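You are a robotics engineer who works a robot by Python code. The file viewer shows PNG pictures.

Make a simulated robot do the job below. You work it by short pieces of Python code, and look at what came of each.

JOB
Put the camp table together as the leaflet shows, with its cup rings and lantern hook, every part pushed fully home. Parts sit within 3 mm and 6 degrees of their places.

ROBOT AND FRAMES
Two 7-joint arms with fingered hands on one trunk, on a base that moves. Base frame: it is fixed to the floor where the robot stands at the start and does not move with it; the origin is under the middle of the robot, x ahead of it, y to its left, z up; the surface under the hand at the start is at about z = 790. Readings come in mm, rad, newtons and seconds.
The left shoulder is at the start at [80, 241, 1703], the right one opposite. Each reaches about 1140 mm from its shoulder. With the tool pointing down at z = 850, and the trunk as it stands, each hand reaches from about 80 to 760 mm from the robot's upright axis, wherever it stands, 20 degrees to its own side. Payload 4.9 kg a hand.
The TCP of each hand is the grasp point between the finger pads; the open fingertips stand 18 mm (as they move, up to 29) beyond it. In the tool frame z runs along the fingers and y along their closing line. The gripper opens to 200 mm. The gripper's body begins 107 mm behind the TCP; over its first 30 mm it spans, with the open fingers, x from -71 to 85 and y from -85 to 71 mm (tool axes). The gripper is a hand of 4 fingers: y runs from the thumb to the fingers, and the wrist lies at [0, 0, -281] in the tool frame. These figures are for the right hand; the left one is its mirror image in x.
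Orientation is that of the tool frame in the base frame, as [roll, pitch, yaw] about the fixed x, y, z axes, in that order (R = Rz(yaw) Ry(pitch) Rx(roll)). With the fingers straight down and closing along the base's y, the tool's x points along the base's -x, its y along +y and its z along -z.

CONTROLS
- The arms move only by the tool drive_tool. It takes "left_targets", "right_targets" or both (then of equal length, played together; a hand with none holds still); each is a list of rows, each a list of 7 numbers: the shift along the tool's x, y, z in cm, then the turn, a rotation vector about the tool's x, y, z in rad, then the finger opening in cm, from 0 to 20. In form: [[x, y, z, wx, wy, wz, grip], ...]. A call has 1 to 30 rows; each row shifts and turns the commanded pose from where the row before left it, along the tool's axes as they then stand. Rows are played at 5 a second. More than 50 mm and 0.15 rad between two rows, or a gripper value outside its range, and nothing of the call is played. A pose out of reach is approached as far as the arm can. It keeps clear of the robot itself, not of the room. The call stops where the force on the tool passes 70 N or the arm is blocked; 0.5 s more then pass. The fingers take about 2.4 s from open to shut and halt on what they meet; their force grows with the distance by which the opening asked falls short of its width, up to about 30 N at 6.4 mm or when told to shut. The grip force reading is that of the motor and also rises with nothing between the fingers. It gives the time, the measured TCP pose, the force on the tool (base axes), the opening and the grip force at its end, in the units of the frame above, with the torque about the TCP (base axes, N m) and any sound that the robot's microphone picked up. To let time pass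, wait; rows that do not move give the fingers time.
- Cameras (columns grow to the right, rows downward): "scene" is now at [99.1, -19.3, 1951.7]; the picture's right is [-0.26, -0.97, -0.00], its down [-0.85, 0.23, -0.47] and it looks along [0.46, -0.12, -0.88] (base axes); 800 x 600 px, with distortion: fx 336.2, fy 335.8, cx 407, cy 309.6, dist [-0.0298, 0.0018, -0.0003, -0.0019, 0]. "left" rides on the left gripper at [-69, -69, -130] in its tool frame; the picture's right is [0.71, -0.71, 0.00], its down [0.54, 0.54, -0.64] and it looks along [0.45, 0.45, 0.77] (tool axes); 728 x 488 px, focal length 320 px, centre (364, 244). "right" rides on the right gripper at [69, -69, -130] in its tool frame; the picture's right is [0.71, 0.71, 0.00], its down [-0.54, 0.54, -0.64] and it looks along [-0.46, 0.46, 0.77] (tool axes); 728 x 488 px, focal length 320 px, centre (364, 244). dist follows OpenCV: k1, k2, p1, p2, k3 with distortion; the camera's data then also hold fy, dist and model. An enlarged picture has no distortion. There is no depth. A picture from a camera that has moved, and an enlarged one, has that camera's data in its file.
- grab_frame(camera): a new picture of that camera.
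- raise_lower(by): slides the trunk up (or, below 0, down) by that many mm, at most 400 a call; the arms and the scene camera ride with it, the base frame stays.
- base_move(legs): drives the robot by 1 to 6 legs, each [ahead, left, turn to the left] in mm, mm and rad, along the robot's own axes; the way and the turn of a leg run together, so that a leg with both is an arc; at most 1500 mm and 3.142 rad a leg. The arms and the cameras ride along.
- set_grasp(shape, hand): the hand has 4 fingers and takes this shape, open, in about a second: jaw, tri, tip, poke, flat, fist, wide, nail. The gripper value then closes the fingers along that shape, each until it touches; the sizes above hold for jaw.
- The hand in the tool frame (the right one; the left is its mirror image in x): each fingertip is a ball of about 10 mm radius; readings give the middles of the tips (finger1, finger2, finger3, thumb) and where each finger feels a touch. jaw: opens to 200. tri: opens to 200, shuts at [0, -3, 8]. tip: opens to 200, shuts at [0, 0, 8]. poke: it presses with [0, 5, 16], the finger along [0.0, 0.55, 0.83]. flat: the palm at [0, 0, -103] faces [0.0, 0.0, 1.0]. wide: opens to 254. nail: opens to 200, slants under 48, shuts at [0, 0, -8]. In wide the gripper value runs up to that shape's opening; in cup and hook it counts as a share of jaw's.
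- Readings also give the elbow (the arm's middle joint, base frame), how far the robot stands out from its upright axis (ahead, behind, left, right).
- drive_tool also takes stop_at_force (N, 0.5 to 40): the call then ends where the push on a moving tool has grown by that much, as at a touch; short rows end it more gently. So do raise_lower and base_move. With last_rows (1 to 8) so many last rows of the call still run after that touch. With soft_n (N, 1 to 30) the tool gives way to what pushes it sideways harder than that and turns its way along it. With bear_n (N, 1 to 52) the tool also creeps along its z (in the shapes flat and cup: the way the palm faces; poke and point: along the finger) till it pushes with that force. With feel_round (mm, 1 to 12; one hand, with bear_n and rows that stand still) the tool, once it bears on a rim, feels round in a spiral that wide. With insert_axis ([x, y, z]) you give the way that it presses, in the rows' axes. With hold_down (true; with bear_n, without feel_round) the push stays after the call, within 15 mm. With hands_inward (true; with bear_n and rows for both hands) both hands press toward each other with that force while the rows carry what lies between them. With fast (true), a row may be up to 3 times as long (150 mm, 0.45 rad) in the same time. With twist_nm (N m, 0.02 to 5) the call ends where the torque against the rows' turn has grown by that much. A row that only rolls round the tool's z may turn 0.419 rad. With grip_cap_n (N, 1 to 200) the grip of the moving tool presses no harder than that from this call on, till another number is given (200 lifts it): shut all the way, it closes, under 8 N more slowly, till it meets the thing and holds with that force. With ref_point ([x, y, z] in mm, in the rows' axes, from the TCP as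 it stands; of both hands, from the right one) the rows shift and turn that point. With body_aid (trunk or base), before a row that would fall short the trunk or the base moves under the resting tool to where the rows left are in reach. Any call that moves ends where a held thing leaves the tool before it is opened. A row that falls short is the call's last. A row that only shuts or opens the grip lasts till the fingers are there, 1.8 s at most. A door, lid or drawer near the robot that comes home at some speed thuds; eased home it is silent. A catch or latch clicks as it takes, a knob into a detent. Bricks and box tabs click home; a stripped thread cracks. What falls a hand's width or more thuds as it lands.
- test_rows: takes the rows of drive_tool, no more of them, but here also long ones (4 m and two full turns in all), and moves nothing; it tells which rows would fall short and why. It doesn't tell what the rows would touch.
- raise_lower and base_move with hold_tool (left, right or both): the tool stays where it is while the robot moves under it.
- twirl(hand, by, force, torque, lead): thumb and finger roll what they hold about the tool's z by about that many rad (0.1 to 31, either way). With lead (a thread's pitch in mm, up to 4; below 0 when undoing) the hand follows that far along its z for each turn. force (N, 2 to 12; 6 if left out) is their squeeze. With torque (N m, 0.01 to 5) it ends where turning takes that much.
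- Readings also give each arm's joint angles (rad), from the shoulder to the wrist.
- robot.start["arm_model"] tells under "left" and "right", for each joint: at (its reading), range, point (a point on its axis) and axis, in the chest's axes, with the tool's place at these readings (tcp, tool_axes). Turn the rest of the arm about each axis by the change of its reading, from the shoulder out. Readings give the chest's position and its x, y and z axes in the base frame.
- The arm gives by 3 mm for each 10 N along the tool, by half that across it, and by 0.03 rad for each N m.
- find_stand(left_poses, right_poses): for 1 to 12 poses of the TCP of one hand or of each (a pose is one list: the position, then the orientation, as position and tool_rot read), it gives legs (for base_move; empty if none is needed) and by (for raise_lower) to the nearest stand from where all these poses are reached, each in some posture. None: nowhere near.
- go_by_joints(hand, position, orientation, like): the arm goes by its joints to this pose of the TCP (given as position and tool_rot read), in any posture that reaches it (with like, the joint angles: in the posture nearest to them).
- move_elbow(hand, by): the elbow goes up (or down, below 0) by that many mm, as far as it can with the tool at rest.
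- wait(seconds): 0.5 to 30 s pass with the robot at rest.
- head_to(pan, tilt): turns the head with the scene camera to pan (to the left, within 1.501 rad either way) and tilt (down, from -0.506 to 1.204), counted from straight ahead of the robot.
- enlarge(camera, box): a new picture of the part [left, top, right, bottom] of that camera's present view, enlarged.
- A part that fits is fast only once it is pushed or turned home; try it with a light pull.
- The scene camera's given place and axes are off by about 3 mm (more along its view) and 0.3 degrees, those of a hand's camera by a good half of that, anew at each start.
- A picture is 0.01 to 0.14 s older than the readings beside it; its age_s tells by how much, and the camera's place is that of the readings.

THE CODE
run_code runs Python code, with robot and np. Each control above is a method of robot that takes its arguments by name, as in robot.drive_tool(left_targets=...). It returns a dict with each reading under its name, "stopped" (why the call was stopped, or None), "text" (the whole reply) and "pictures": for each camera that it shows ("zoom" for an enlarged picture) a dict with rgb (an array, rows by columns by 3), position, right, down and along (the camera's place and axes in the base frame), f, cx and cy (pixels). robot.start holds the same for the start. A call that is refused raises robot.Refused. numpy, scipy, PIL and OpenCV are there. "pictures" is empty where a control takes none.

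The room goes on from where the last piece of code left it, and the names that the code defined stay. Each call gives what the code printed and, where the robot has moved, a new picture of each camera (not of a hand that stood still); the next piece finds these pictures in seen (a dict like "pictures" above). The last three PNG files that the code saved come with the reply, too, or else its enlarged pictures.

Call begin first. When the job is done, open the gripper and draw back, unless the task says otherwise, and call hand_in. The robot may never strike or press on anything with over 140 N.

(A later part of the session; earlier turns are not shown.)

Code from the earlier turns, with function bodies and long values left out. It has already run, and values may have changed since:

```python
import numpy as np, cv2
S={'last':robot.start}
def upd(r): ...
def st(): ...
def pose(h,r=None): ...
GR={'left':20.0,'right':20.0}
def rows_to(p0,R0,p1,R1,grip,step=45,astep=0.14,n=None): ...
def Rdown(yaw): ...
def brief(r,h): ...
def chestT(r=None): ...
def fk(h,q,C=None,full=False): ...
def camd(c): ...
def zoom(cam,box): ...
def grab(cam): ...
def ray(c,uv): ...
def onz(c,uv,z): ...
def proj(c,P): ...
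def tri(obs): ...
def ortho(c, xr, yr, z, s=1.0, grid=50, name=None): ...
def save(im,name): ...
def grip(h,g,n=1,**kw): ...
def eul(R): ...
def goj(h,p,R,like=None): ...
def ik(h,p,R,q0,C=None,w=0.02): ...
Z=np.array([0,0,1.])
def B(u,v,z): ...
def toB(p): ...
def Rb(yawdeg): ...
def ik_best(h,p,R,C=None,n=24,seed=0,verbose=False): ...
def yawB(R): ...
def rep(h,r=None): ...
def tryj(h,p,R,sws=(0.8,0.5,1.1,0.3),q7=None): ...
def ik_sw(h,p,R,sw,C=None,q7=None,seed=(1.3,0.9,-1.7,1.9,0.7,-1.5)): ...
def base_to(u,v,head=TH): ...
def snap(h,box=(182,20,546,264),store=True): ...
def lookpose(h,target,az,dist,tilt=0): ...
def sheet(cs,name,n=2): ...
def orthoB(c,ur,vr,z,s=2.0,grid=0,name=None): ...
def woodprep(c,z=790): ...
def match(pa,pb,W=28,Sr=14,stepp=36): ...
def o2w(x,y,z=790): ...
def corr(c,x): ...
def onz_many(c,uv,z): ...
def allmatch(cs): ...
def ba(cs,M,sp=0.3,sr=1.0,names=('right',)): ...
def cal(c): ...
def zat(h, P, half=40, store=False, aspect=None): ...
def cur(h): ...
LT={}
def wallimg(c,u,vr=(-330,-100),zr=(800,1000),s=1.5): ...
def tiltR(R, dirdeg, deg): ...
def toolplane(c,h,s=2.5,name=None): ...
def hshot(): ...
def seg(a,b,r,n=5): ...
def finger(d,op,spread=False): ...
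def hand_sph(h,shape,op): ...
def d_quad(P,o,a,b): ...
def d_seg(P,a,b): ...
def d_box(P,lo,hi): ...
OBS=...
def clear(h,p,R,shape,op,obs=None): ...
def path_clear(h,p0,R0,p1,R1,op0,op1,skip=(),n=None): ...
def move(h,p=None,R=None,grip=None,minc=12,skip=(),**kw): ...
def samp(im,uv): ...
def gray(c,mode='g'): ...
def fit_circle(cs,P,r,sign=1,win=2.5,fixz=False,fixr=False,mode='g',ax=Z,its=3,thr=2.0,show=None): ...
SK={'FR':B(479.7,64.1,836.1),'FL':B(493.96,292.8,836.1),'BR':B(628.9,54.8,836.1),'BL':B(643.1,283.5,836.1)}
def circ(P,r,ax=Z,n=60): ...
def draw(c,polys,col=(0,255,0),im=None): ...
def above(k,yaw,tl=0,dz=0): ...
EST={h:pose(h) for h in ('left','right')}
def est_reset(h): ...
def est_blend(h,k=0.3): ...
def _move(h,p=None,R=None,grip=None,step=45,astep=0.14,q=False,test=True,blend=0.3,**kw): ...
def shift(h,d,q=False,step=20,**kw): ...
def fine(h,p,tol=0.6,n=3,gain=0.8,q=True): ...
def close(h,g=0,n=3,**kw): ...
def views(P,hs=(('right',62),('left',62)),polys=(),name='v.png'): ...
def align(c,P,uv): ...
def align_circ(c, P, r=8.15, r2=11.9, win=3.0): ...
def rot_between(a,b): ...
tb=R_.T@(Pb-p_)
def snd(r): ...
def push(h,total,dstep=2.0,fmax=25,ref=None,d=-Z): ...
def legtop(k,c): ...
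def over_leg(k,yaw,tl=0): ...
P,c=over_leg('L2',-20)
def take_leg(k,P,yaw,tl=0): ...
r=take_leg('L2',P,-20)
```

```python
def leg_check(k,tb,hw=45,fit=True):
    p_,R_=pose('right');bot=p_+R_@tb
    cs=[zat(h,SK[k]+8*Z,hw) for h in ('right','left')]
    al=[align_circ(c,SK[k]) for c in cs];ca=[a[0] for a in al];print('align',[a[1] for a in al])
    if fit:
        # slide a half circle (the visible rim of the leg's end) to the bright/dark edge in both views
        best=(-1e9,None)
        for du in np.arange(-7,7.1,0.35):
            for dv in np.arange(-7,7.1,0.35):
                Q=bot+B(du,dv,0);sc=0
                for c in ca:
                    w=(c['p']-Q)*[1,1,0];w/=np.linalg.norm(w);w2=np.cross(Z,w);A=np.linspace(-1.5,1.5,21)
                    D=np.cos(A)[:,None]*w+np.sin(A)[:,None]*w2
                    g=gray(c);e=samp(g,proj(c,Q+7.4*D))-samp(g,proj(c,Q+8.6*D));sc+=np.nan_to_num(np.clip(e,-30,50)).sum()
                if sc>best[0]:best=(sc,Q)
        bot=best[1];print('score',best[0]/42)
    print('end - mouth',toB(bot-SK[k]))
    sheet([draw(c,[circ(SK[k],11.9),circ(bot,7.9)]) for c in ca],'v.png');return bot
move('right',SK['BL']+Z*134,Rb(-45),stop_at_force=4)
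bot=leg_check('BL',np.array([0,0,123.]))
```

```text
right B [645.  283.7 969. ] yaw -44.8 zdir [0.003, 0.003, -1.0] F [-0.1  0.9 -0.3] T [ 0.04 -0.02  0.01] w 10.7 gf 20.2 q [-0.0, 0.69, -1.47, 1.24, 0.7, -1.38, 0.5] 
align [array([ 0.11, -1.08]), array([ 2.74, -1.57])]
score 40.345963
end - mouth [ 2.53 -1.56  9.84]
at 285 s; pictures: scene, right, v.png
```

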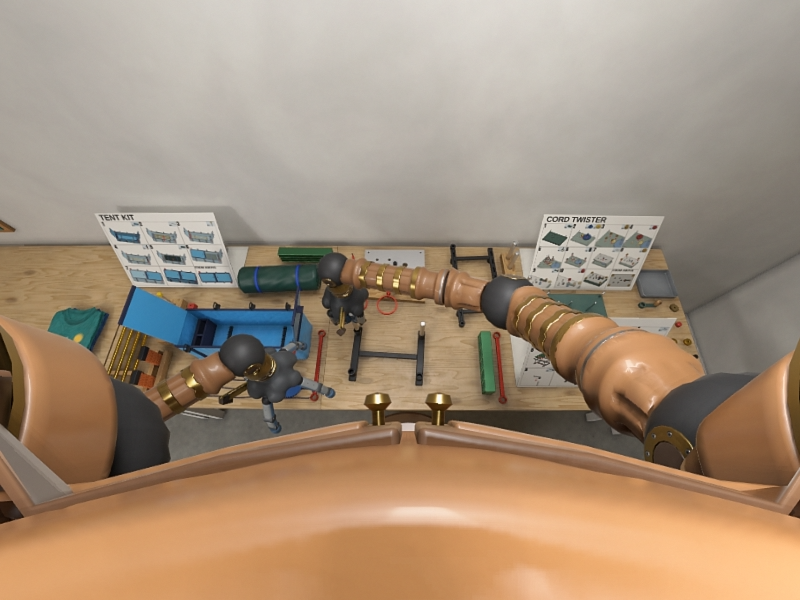

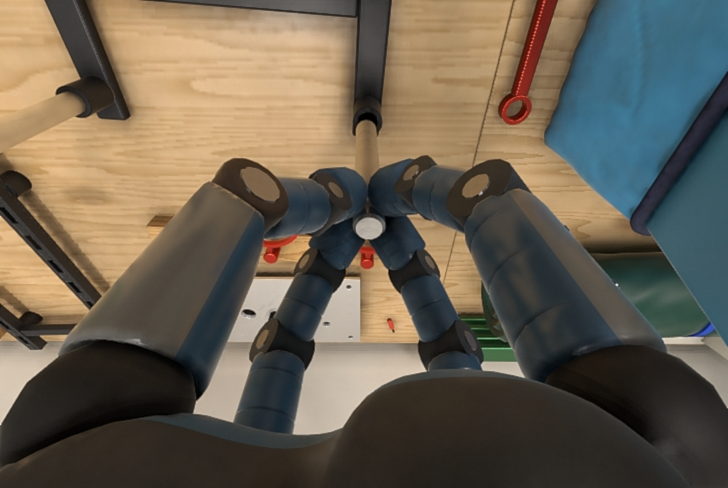

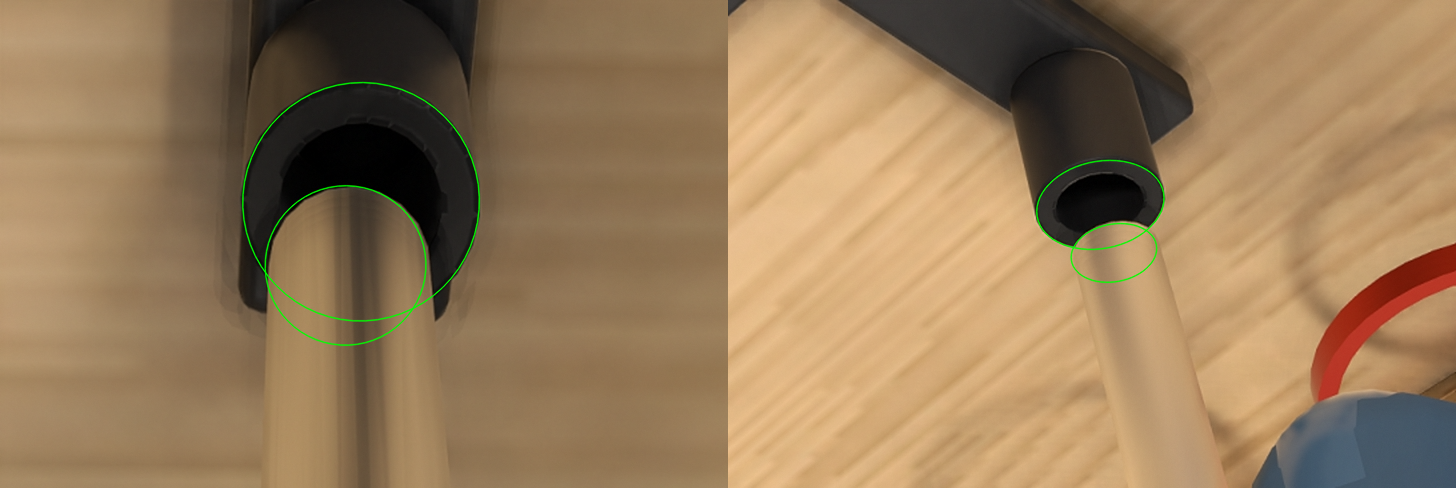

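```python
def dmove(h,d,dR=np.eye(3),about=None,**kw):
    est_blend(h,0);p,R=EST[h];about=p if about is None else about
    return _move(h,about+dR@(p-about)+d,dR@R,blend=0,test=False,step=15,astep=0.06,**kw)
def leg_align(k,bot,h=5):
    p_,R_=pose('right');tc=np.mean(S['last']['right_touch'],0) if S['last'].get('right_touch') else np.array([0,0,8.])
    ax=bot-(p_+R_@tc);print('lean deg',np.degrees(np.arccos(-ax[2]/np.linalg.norm(ax))))
    tb=R_.T@(bot-p_)
    dmove('right',SK[k]+h*Z-bot,rot_between(ax,-Z),bot,stop_at_force=4);return tb
def leg_in(k,tb):
    r=shift('right',[0,0,-27],step=4,stop_at_force=4)
    p_,R_=pose('right');d=toB(p_+R_@tb-SK[k]);print(d)
    if r['stopped'] or d[2]>-15: return False
    r=push('right',22,2.5,18,ref=(tb,836.2));return True
tb=leg_align('BL',bot)
bot=leg_check('BL',tb)
e=(SK['BL']-bot)*[1,1,0]
if np.linalg.norm(e)<2.5:
    if np.linalg.norm(e)>0.7: shift('right',e)
    leg_in('BL',tb)
```

```text
lean deg 1.6676271583153568
right B [642.  279.8 965.5] yaw -44.6 zdir [-0.008, 0.029, -1.0] F [ 0.2 -0.7  0.3] T [-0.01 -0.01 -0.01] w 11.3 gf 20.3 q [0.02, 0.69, -1.48, 1.25, 0.71, -1.35, 0.49] 
align [array([-0.21,  1.93]), array([ 2.91, -1.94])]
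score 50.0
end - mouth [-1.69 -0.76  6.34]
right B [644.2 281.3 966.2] yaw -44.8 zdir [-0.007, 0.027, -1.0] F [ 0.6  0.5 -0.8] T [ 0.01 -0.01  0.  ] w 11.4 gf 20.0 q [0.02, 0.69, -1.48, 1.24, 0.71, -1.35, 0.48] 
right B [643.5 281.7 938. ] yaw -44.8 zdir [-0.009, 0.029, -1.0] F [-0.1 -0.3  0.2] T [0.02 0.05 0.03] w 11.4 gf 19.9 q [-0.02, 0.67, -1.47, 1.16, 0.71, -1.29, 0.46] 
[ -0.3   -0.29 -21.16]
  z -23.3 F [-0.2  0.  -0.2] T [ 0.01  0.05 -0.01] w 10.4 
  z -27.8 F [-0.2 -0.1 -0.2] T [-0.05  0.02 -0.02] w 10.4 
  z -29.6 F [-0.3 -0.3 -0.2] T [0.03 0.02 0.05] w 10.4 
  z -31.2 F [-0.9  0.6  4.2] T [-0.04  0.06  0.06] w 10.4 
   >> heard: snap
  z -30.6 F [-1.5  0.1  9.7] T [-0.04  0.01  0.  ] w 11.1 
  z -31.0 F [-1.7 -0.1 14.2] T [-0.01  0.05  0.01] w 11.7 
  z -31.6 F [-2.7 -0.7 21. ] T [-0.02  0.08  0.  ] w 11.8
at 297 s; pictures: scene, right, v.png
```

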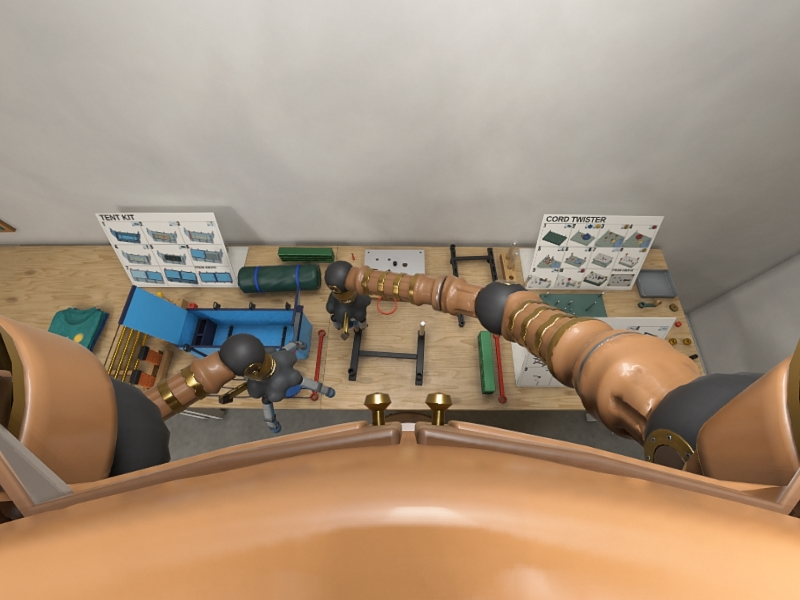

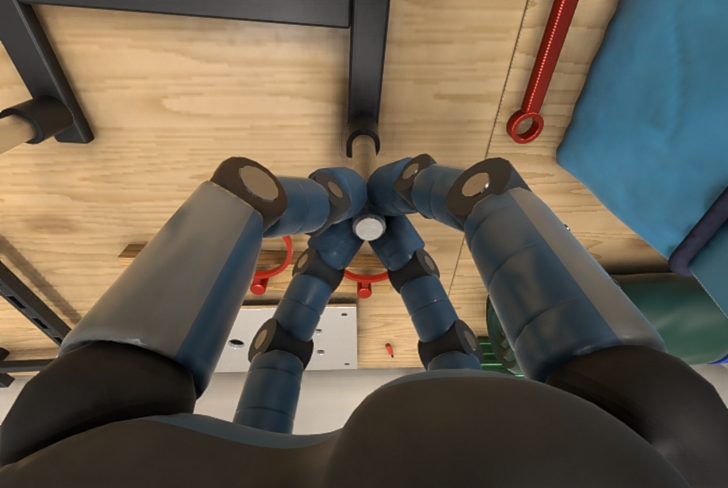

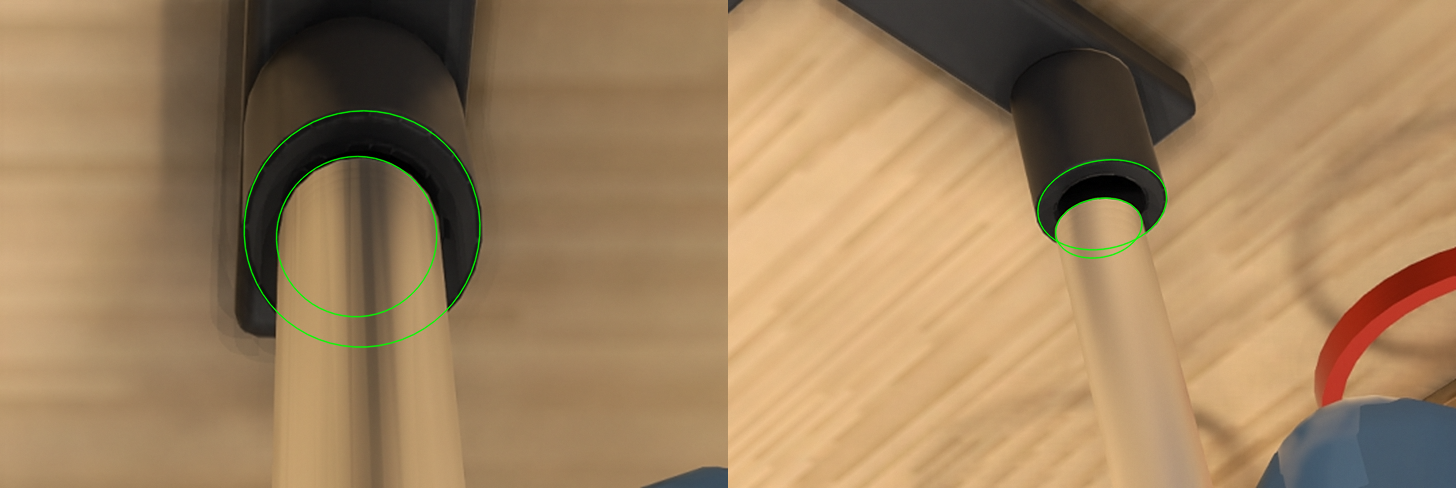

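```python
def release(h,up,g=3.0,lift=70):
    est=EST[h];pm=pose(h)[0];_=upd(robot.drive_tool(**{h+'_targets':rows_to(est[0],est[1],est[0]+Z*up,est[1],GR[h],n=1)}))
    close(h,g,2);est_reset(h)
    if lift: shift(h,[0,0,lift],step=25)
def trunk(by,hold=None):
    kw={'hold_tool':hold} if hold else {}
    r=upd(robot.raise_lower(by=float(by),**kw));print('trunk',r['chest position'],r['stopped'])
    for h in ('left','right'):est_reset(h);rep(h)
release('right',7.5)
move('right',B(720,-50,1040),Rb(-30),grip=2.8)
pl,Rl=pose('left');print(clear('left',pl-150*Z,Rl,'jaw',200))
trunk(-150,'right')
P,c=over_leg('L3',-27)
```

```text
right B [642.3 284.  927.9] yaw -44.8 zdir [-0.009, 0.027, -1.0] F [ 0.5 -1.   0. ] T [0. 0. 0.] w 29.1 gf 0.0 q [-0.04, 0.67, -1.46, 1.13, 0.71, -1.27, 0.45] 
   tips [[25.0, -0.5, 7.9], [-0.9, 25.0, 7.9], [-24.5, 0.4, 8.2], [0.6, -25.7, 7.6]]
right B [643.5 283.2 998.4] yaw -44.8 zdir [-0.008, 0.027, -1.0] F [-0.4 -0.3 -0.1] T [-0.02  0.03  0.01] w 29.2 gf 0.0 q [0.05, 0.69, -1.47, 1.33, 0.71, -1.42, 0.5] 
right B [ 719.4  -52.  1038.8] yaw -30.2 zdir [0.002, 0.003, -1.0] F [ 0.1 -0.2  1. ] T [-0.01 -0.   -0.03] w 27.8 gf 0.1 q [0.89, 0.83, -1.82, 1.68, 0.8, -1.46, -0.11] 
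{'twister': 789.0, 'camp': 576.5, 'wall': 518.8, 'pole': 709.3, 'flap': 47.4, 'tentbox': 42.1, 'gear': 48.4, 'roll': 319.2, 'tentleaf': 452.6}
trunk [159.4, 62.5, 1551.9] None
left B [403.5 419.  901.8] yaw 169.9 zdir [-0.004, 0.0, -1.0] F [-0.1  0.1 -0.2] T [ 0.   -0.01 -0.02] w 199.6 gf 0.1 q [1.86, 1.06, -2.57, 2.32, 0.51, -1.36, -0.89] 
right B [ 719.5  -52.2 1039.1] yaw -30.5 zdir [0.002, 0.005, -1.0] F [ 0.8  0.2 -0.7] T [-0.01 -0.01 -0.01] w 27.8 gf 0.0 q [0.88, 0.96, -1.67, 1.93, 0.96, -1.69, 0.0] 
right B [ 891.  -255.2 1041.8] yaw -26.9 zdir [0.003, -0.002, -1.0] F [ 0.5 -0.4  0.1] T [ 0.02 -0.03 -0.01] w 27.8 gf 0.0 q [0.87, 1.12, -1.52, 1.37, 1.12, -1.52, -0.59] 
right B [ 912.9 -292.1 1030.2] yaw -26.3 zdir [0.002, -0.002, -1.0] F [-0.7  0.1  0.5] T [-0.04 -0.    0.03] w 27.8 gf 0.0 q [0.85, 1.13, -1.5, 1.24, 1.13, -1.49, -0.71] 
right B [ 910.8 -293.9  955.6] yaw -27.0 zdir [-0.001, -0.001, -1.0] F [-1.2  0.3 -0.6] T [ 0.02  0.01 -0.03] w 27.8 gf 0.0 q [0.81, 1.06, -1.53, 1.11, 1.09, -1.38, -0.76] 
top [ 909.73 -293.92  927.15] [-0.55 -0.02  0.  ] 0.3193863510128523
at 312 s; pictures: scene, right, left, a.png
```

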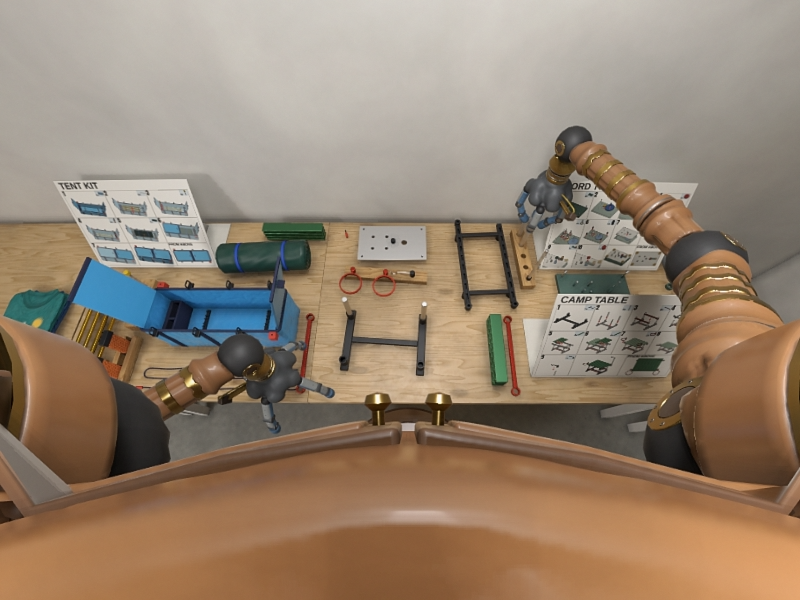

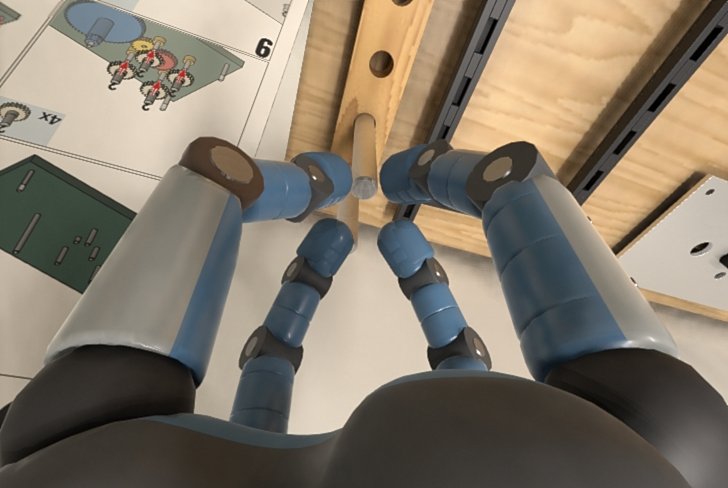

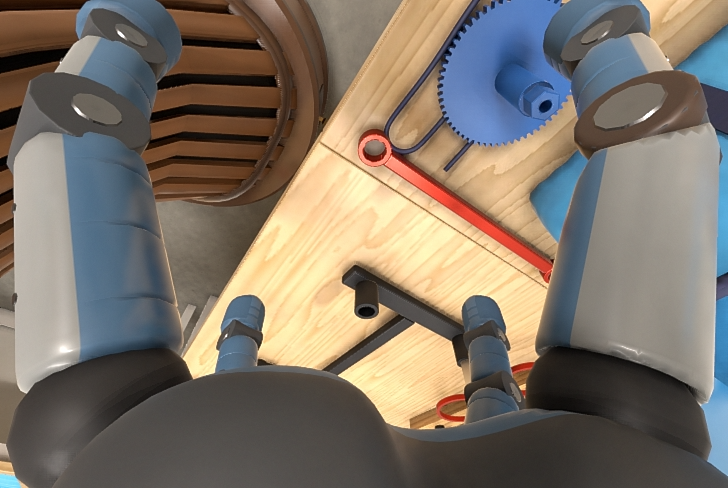

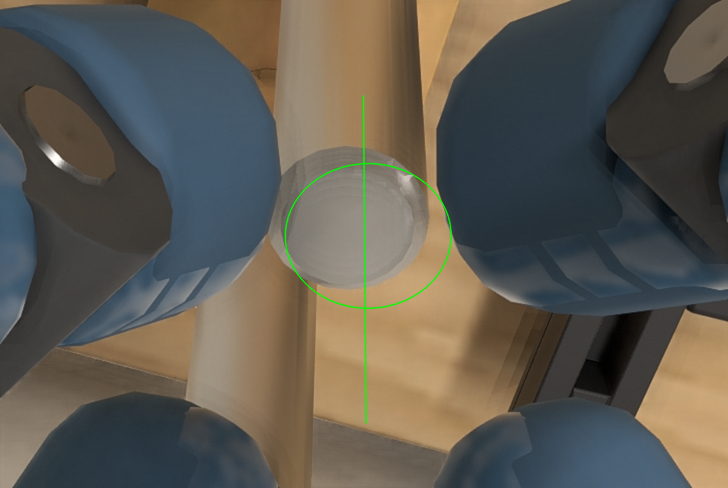

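```python
P=onz(c,(350,217),927.3);print(toB(P))
r=take_leg('L3',P,-27)
move('right',B(895,-255,1030),minc=4)
move('right',B(720,-60,1080),Rb(-45))
trunk(150,'right')
move('right',B(500,60,1085),Rb(-45))
move('left',B(430,470,1080),Rb(150))
move('right',SK['FL']+Z*240,Rb(-45))
```

```text
[ 908.07 -296.23  927.3 ]
right B [ 909.9 -296.1  956.5] yaw -27.0 zdir [-0.001, -0.001, -1.0] F [-0.2 -0.8  0.6] T [-0.01 -0.04 -0.03] w 27.8 gf 0.0 q [0.82, 1.06, -1.53, 1.12, 1.09, -1.39, -0.76] 
right B [ 908.9 -297.3  922. ] yaw -27.0 zdir [-0.001, -0.001, -1.0] F [ 0.4  0.6 -0.1] T [ 0.03 -0.02  0.02] w 27.8 gf 0.0 q [0.79, 1.04, -1.55, 1.04, 1.09, -1.33, -0.78] 
right B [ 908.1 -296.1  921.2] yaw -27.0 zdir [0.001, -0.002, -1.0] F [0.2 0.1 1. ] T [-0.04 -0.02  0.03] w 27.8 gf 0.0 q [0.79, 1.03, -1.55, 1.04, 1.09, -1.32, -0.78] 
right B [ 908.  -296.   921.2] yaw -27.0 zdir [0.001, -0.002, -1.0] F [-0.2 -0.1  0. ] T [ 0.03  0.01 -0.02] w 11.0 gf 19.6 q [0.79, 1.03, -1.55, 1.04, 1.09, -1.32, -0.78] 
   tips [[14.2, 0.0, 8.3], [-0.3, 14.6, 7.6], [-15.9, 0.4, 7.9], [0.6, -13.9, 6.7]]
[[7.6, -0.3, 8.6], [-0.4, 7.5, 8.1], [-8.4, -0.1, 8.3], [-0.2, -7.3, 7.4]]
right B [ 906.6 -295.3  939.9] yaw -27.0 zdir [0.001, -0.002, -1.0] F [ 0.3  0.1 -0.6] T [-0.02 -0.01 -0.03] w 11.0 gf 20.4 q [0.81, 1.05, -1.54, 1.09, 1.08, -1.36, -0.77] 
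right B [ 907.3 -296.   965.2] yaw -27.0 zdir [0.003, -0.003, -1.0] F [-0.7  0.1 -0.2] T [ 0.   -0.01  0.02] w 11.0 gf 19.3 q [0.83, 1.07, -1.53, 1.15, 1.09, -1.4, -0.75] 
right B [ 893.7 -256.6 1029.4] yaw -27.0 zdir [0.004, -0.006, -1.0] F [0.7 0.1 0.3] T [-0.02  0.04  0.  ] w 11.0 gf 19.9 q [0.86, 1.11, -1.52, 1.35, 1.1, -1.51, -0.61] 
right B [ 721.5  -61.7 1079.8] yaw -45.1 zdir [0.001, 0.008, -1.0] F [0.7 0.2 0.3] T [ 0.02  0.01 -0.01] w 11.1 gf 19.8 q [0.88, 1.01, -1.62, 1.98, 1.03, -1.74, 0.28] 
trunk [160.8, 62.8, 1701.0] None
left B [ 402.9  420.7 1049.6] yaw 169.9 zdir [-0.004, 0.0, -1.0] F [ 0.1  0.9 -0.7] T [ 0.01  0.02 -0.01] w 199.6 gf 0.1 q [1.86, 1.06, -2.57, 2.32, 0.51, -1.36, -0.89] 
right B [ 720.2  -59.1 1080.3] yaw -44.9 zdir [-0.001, 0.007, -1.0] F [-0.2 -0.4 -0.3] T [-0.03  0.   -0.03] w 11.1 gf 19.8 q [0.9, 0.89, -1.81, 1.76, 0.87, -1.51, 0.18] 
right B [ 498.9   60.4 1085.5] yaw -45.1 zdir [0.005, -0.003, -1.0] F [-0.1  0.7 -0.7] T [ 0.03 -0.03  0.  ] w 11.1 gf 19.9 q [0.95, 0.72, -2.14, 2.16, 0.59, -1.69, 0.62] 
Traceback (most recent call last):
  File "code53", line 8, in <module>
    move('left',B(430,470,1080),Rb(150))
    ~~~~^^^^^^^^^^^^^^^^^^^^^^^^^^^^^^^^
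  File "code34", line 21, in move
    if bad: raise RuntimeError('too close: '+str(bad))
            ^^^^^^^^^^^^^^^^^^^^^^^^^^^^^^^^^^^^^^^^^^
RuntimeError: too close: {'flap': 5.6}
at 327 s; pictures: scene, right, left
```

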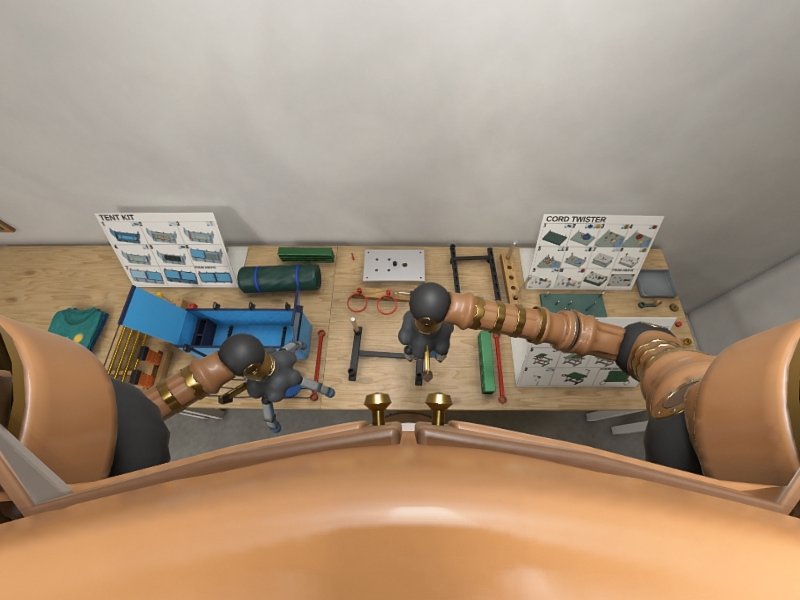

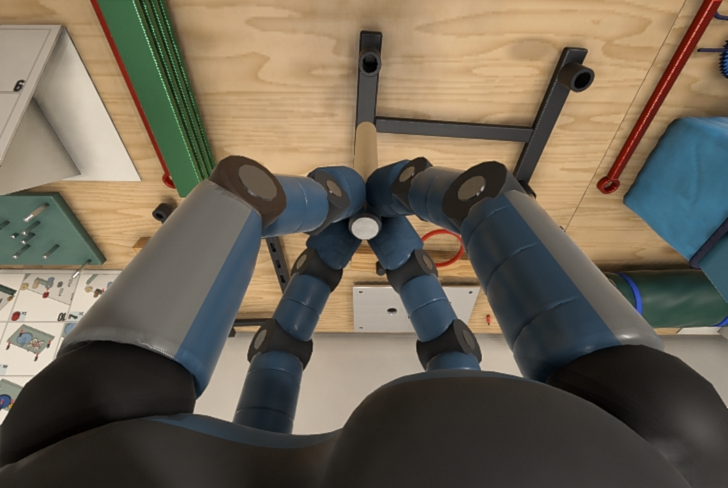

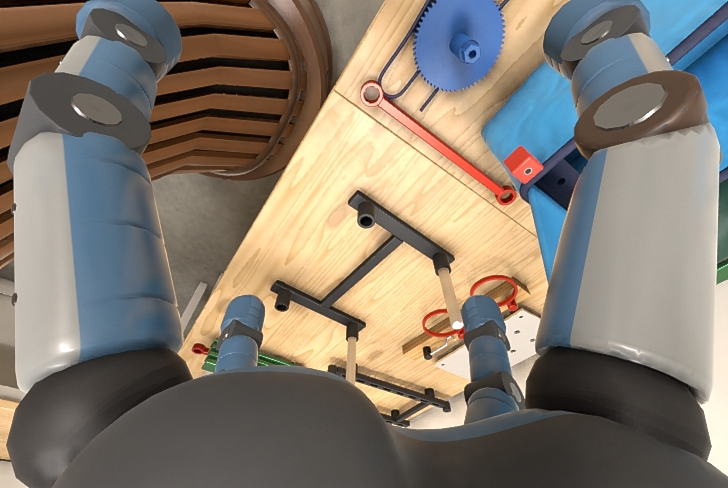

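```python
_clear=clear
def clear(h,p,R,shape,op,obs=None):
    d=_clear(h,p,R,shape,op,obs)
    o='left' if h=='right' else 'right';po,Ro=pose(o)
    so=hand_sph(o,S['last'][o+'_shape'],S['last'][o+'_gripper_width']);Po=po+so[:,:3]@Ro.T
    s=hand_sph(h,shape,op);P=p+s[:,:3]@R.T
    d['other']=round(float((np.linalg.norm(P[:,None]-Po[None],axis=2)-s[:,3][:,None]-so[:,3][None]).min()),1);return d
for k in SK: OBS['leg'+k]=(lambda k:lambda P:d_seg(P,SK[k],SK[k]+92*Z)-8)(k)
move('left',B(405,430,1050),Rb(138))
try: move('left',B(430,540,1060),Rb(138))
except RuntimeError as e: print(e)
```

```text
left B [ 404.4  430.7 1052.5] yaw 137.9 zdir [-0.002, -0.002, -1.0] F [-0.2 -0.7  0.2] T [0.01 0.01 0.02] w 199.6 gf 0.1 q [1.78, 1.12, -2.57, 2.31, 0.54, -1.3, -1.38] 
left B [ 428.7  541.3 1060.5] yaw 137.9 zdir [-0.002, -0.002, -1.0] F [0.5 0.2 0.2] T [-0.01 -0.   -0.04] w 199.6 gf 0.0 q [1.69, 1.38, -2.5, 2.21, 0.75, -1.03, -1.46]
at 330 s; pictures: scene, left
```

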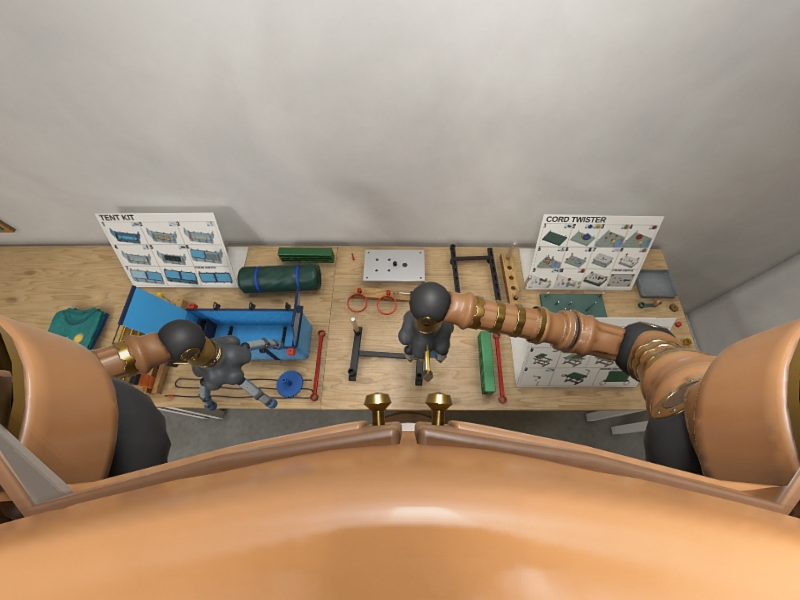

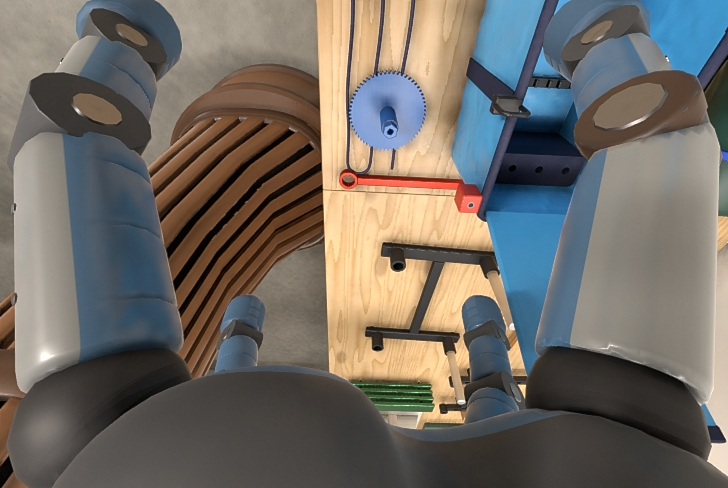

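```python
move('right',SK['FL']+Z*200,Rb(-45))
move('right',SK['FL']+Z*134,Rb(-45),stop_at_force=4);st()
bot=leg_check('FL',np.array([0,0,123.]))
tb=leg_align('FL',bot);st()
bot=leg_check('FL',tb)
```

```text
right B [ 495.6  293.8 1034.9] yaw -45.1 zdir [0.0, -0.007, -1.0] F [-0.2 -0.1 -0.4] T [-0.    0.01 -0.03] w 11.3 gf 19.9 q [0.1, 0.53, -1.56, 1.66, 0.53, -1.66, 0.72] 
right B [494.6 290.8 968.8] yaw -45.0 zdir [-0.001, -0.001, -1.0] F [ 0.1  0.5 -0.2] T [-0.01  0.03 -0.02] w 10.4 gf 19.5 q [0.1, 0.5, -1.59, 1.52, 0.5, -1.52, 0.69] 
align [array([1.18, 0.21]), array([ 1.15, -2.11])]
score 29.60826
end - mouth [ 4.28 -3.34  9.49]
lean deg 1.7459947858219076
right B [491.8 293.3 966.2] yaw -44.9 zdir [-0.026, 0.008, -1.0] F [-0.1 -0.9  0.5] T [-0.02 -0.01  0.02] w 10.5 gf 20.6 q [0.09, 0.5, -1.57, 1.51, 0.52, -1.5, 0.67] 
align [array([2.02, 1.17]), array([ 1.15, -1.92])]
score 50.0
end - mouth [-0.76  0.55  6.92]
at 338 s; pictures: scene, right, v.png
```

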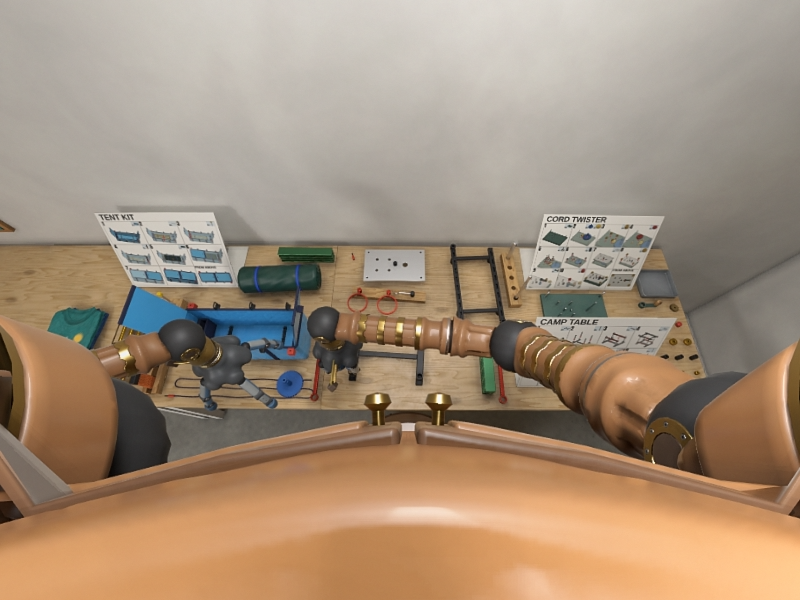

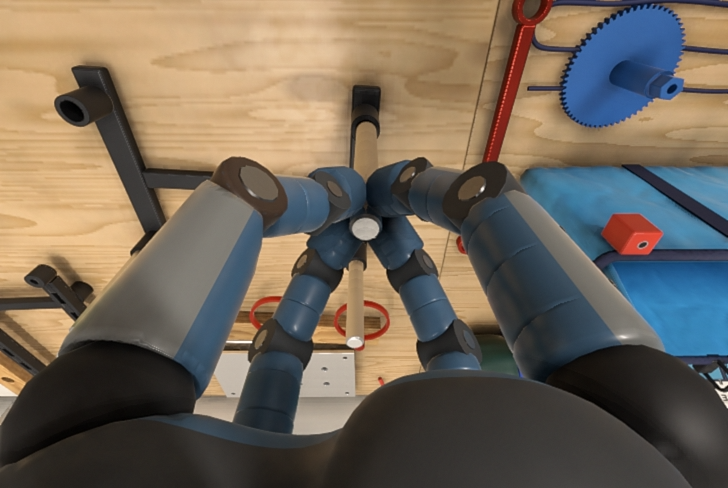

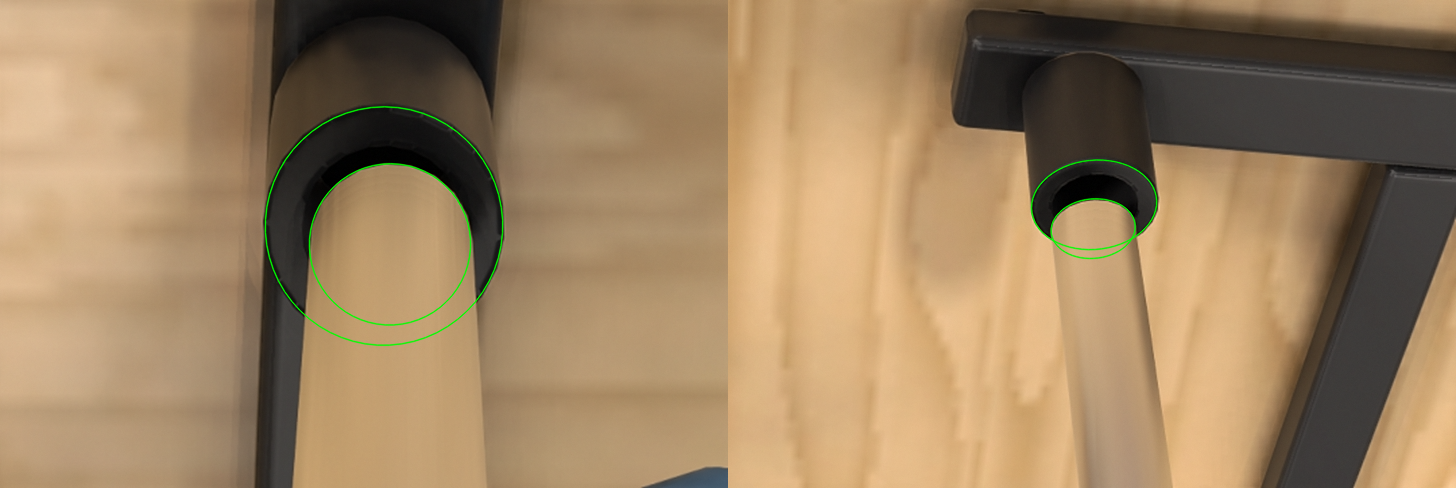

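```python
shift('right',(SK['FL']-bot)*[1,1,0]*0.8)
if leg_in('FL',tb):
    release('right',7.0)
    move('right',B(600,100,1030),Rb(-45),grip=2.8)
    move('right',B(720,-50,1040),Rb(-45),grip=2.8)
    pl,Rl=pose('left');print(clear('left',pl-150*Z,Rl,'jaw',200))
```

```text
right B [491.7 293.1 966.2] yaw -44.9 zdir [-0.024, 0.009, -1.0] F [-1.2 -0.3 -0.8] T [-0.02 -0.03 -0.01] w 11.0 gf 20.2 q [0.09, 0.5, -1.57, 1.51, 0.52, -1.5, 0.67] 
right B [494.  292.8 939.5] yaw -44.9 zdir [-0.024, 0.009, -1.0] F [-0.4 -0.5 -0.5] T [0.   0.02 0.03] w 10.8 gf 19.5 q [0.07, 0.48, -1.56, 1.43, 0.51, -1.44, 0.65] 
[  0.89  -0.1  -19.78]
  z -23.8 F [ 0.1 -0.  -0.4] T [-0.01  0.02  0.01] w 10.7 
  z -24.6 F [-0.  -0.  -0.2] T [ 0.   -0.01  0.  ] w 10.8 
  z -28.3 F [0.  0.4 0. ] T [0.02 0.03 0.02] w 11.2 
  z -30.5 F [-0.  -0.   1.4] T [-0.   -0.02 -0.01] w 11.6 
  z -30.7 F [-1.   0.8  7.7] T [0.   0.   0.03] w 11.2 
   >> heard: snap
  z -32.0 F [-1.   0.7 13.8] T [ 0.04 -0.05 -0.05] w 11.5 
  z -32.5 F [-2.4 -0.3 20.1] T [-0.05 -0.   -0.01] w 12.4 
right B [494.9 292.7 927.7] yaw -45.0 zdir [-0.024, 0.011, -1.0] F [-0.2 -0.1  0.5] T [0.   0.02 0.01] w 30.1 gf 0.1 q [0.06, 0.48, -1.57, 1.41, 0.52, -1.42, 0.65] 
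   tips [[25.2, 0.1, 7.8], [0.5, 25.0, 8.4], [-24.4, 0.2, 8.8], [0.7, -24.2, 7.9]]
right B [494.4 292.2 998.6] yaw -45.1 zdir [-0.024, 0.012, -1.0] F [ 0.1 -0.2 -0.6] T [-0.   -0.03  0.02] w 30.6 gf 0.0 q [0.12, 0.51, -1.57, 1.59, 0.53, -1.57, 0.68] 
right B [ 600.5  100.7 1030.3] yaw -45.0 zdir [-0.008, -0.004, -1.0] F [-0.5 -0.9  0.6] T [-0.04  0.01  0.01] w 27.5 gf 0.0 q [0.73, 0.64, -1.86, 1.81, 0.62, -1.6, 0.44] 
right B [ 718.9  -51.4 1039.8] yaw -44.9 zdir [0.0, -0.001, -1.0] F [-0.2  0.8  0.3] T [ 0.01 -0.03  0.  ] w 27.5 gf 0.1 q [0.9, 0.8, -1.79, 1.68, 0.77, -1.49, 0.13] 
{'twister': 868.7, 'camp': 721.1, 'wall': 519.0, 'pole': 793.9, 'flap': 21.8, 'tentbox': 12.0, 'gear': 72.0, 'roll': 313.7, 'tentleaf': 346.6, 'legFR': 383.0, 'legFL': 153.9, 'legBR': 408.2, 'legBL': 206.1, 'other': 497.6}
at 356 s; pictures: scene, right
```

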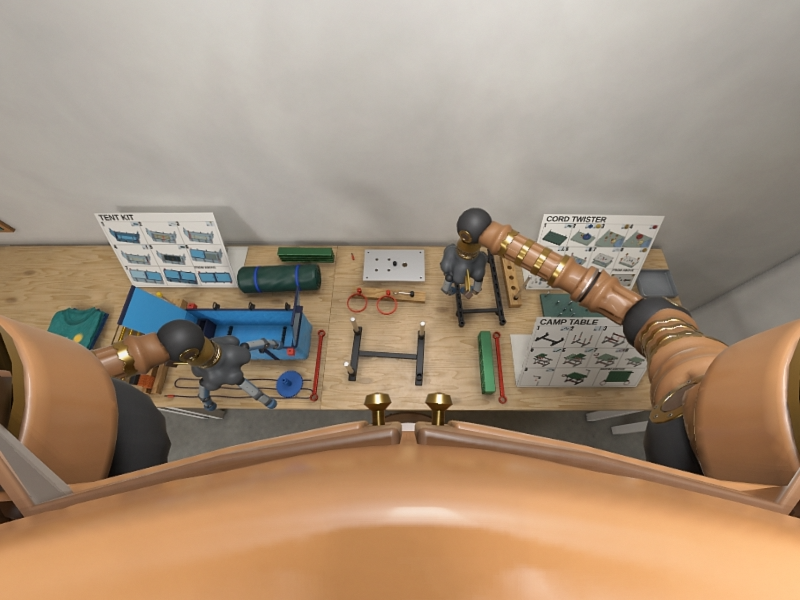

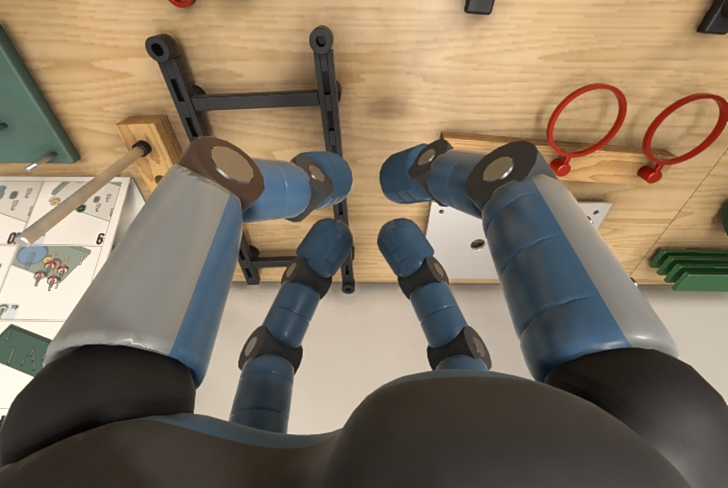

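```python
move('left',B(420,541,1100))
trunk(-150,'right')
LT['L4']=LT['L4']+B(-1.5,-2,0.8)
p,R=above('L4',-45,10,38)
print(clear('right',p,R,'jaw',28),clear('right',p-38*Z,R,'jaw',28))
move('right',B(900,-200,1000),R)
move('right',p+B(0,45,0),R,minc=8)
move('right',p,R,minc=4,stop_at_force=2,step=10)
c=zat('right',LT['L4'],62);p_,R_=pose('right');save(draw(c,[circ(LT['L4'],7.9),np.array([p_,p_+60*R_[:,2]])]),'a.png')
```

```text
left B [ 420.2  540.7 1100.9] yaw 137.9 zdir [-0.002, -0.003, -1.0] F [-0.3 -0.4  1.2] T [ 0.03 -0.02 -0.01] w 199.6 gf 0.0 q [1.71, 1.45, -2.48, 2.3, 0.79, -1.04, -1.44] 
trunk [159.6, 63.3, 1554.3] None
left B [422.  539.9 951.3] yaw 137.8 zdir [-0.004, -0.004, -1.0] F [ 0.   1.1 -0.4] T [-0.02 -0.01  0.01] w 199.6 gf 0.0 q [1.72, 1.44, -2.48, 2.3, 0.78, -1.05, -1.45] 
right B [ 719.2  -51.4 1040.1] yaw -44.9 zdir [0.0, -0.001, -1.0] F [-0.1  0.2 -0.2] T [-0.03  0.    0.05] w 27.5 gf 0.0 q [0.88, 0.92, -1.64, 1.93, 0.93, -1.73, 0.23] 
{'twister': 13.7, 'camp': 224.3, 'wall': 29.8, 'pole': 109.0, 'flap': 662.3, 'tentbox': 715.5, 'gear': 817.7, 'roll': 680.8, 'tentleaf': 947.2, 'legFR': 494.7, 'legFL': 654.8, 'legBR': 391.1, 'legBL': 570.3, 'other': 787.1} {'twister': 9.0, 'camp': 221.1, 'wall': 29.8, 'pole': 80.0, 'flap': 656.5, 'tentbox': 712.5, 'gear': 809.7, 'roll': 673.3, 'tentleaf': 941.4, 'legFR': 483.6, 'legFL': 646.3, 'legBR': 382.2, 'legBL': 567.2, 'other': 781.9}
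right B [ 900.6 -199.  1000.3] yaw -45.6 zdir [-0.012, -0.168, -0.986] F [-0.  -0.3  0.2] T [-0.02 -0.01  0.01] w 27.5 gf 0.1 q [0.7, 1.08, -1.54, 1.3, 0.96, -1.57, -0.15] 
right B [ 953.7 -246.   958.6] yaw -45.7 zdir [-0.006, -0.168, -0.986] F [0.8 0.3 0.8] T [-0.   -0.02 -0.01] w 27.5 gf 0.1 q [0.59, 1.08, -1.5, 0.96, 0.97, -1.42, -0.35] 
right B [ 953.1 -295.1  959.3] yaw -45.6 zdir [0.002, -0.171, -0.985] F [ 0.1 -0.1  0.3] T [ 0.02 -0.04 -0.03] w 27.5 gf 0.0 q [0.64, 1.09, -1.51, 0.93, 0.98, -1.4, -0.41]
at 364 s; pictures: scene, right, left, a.png
```

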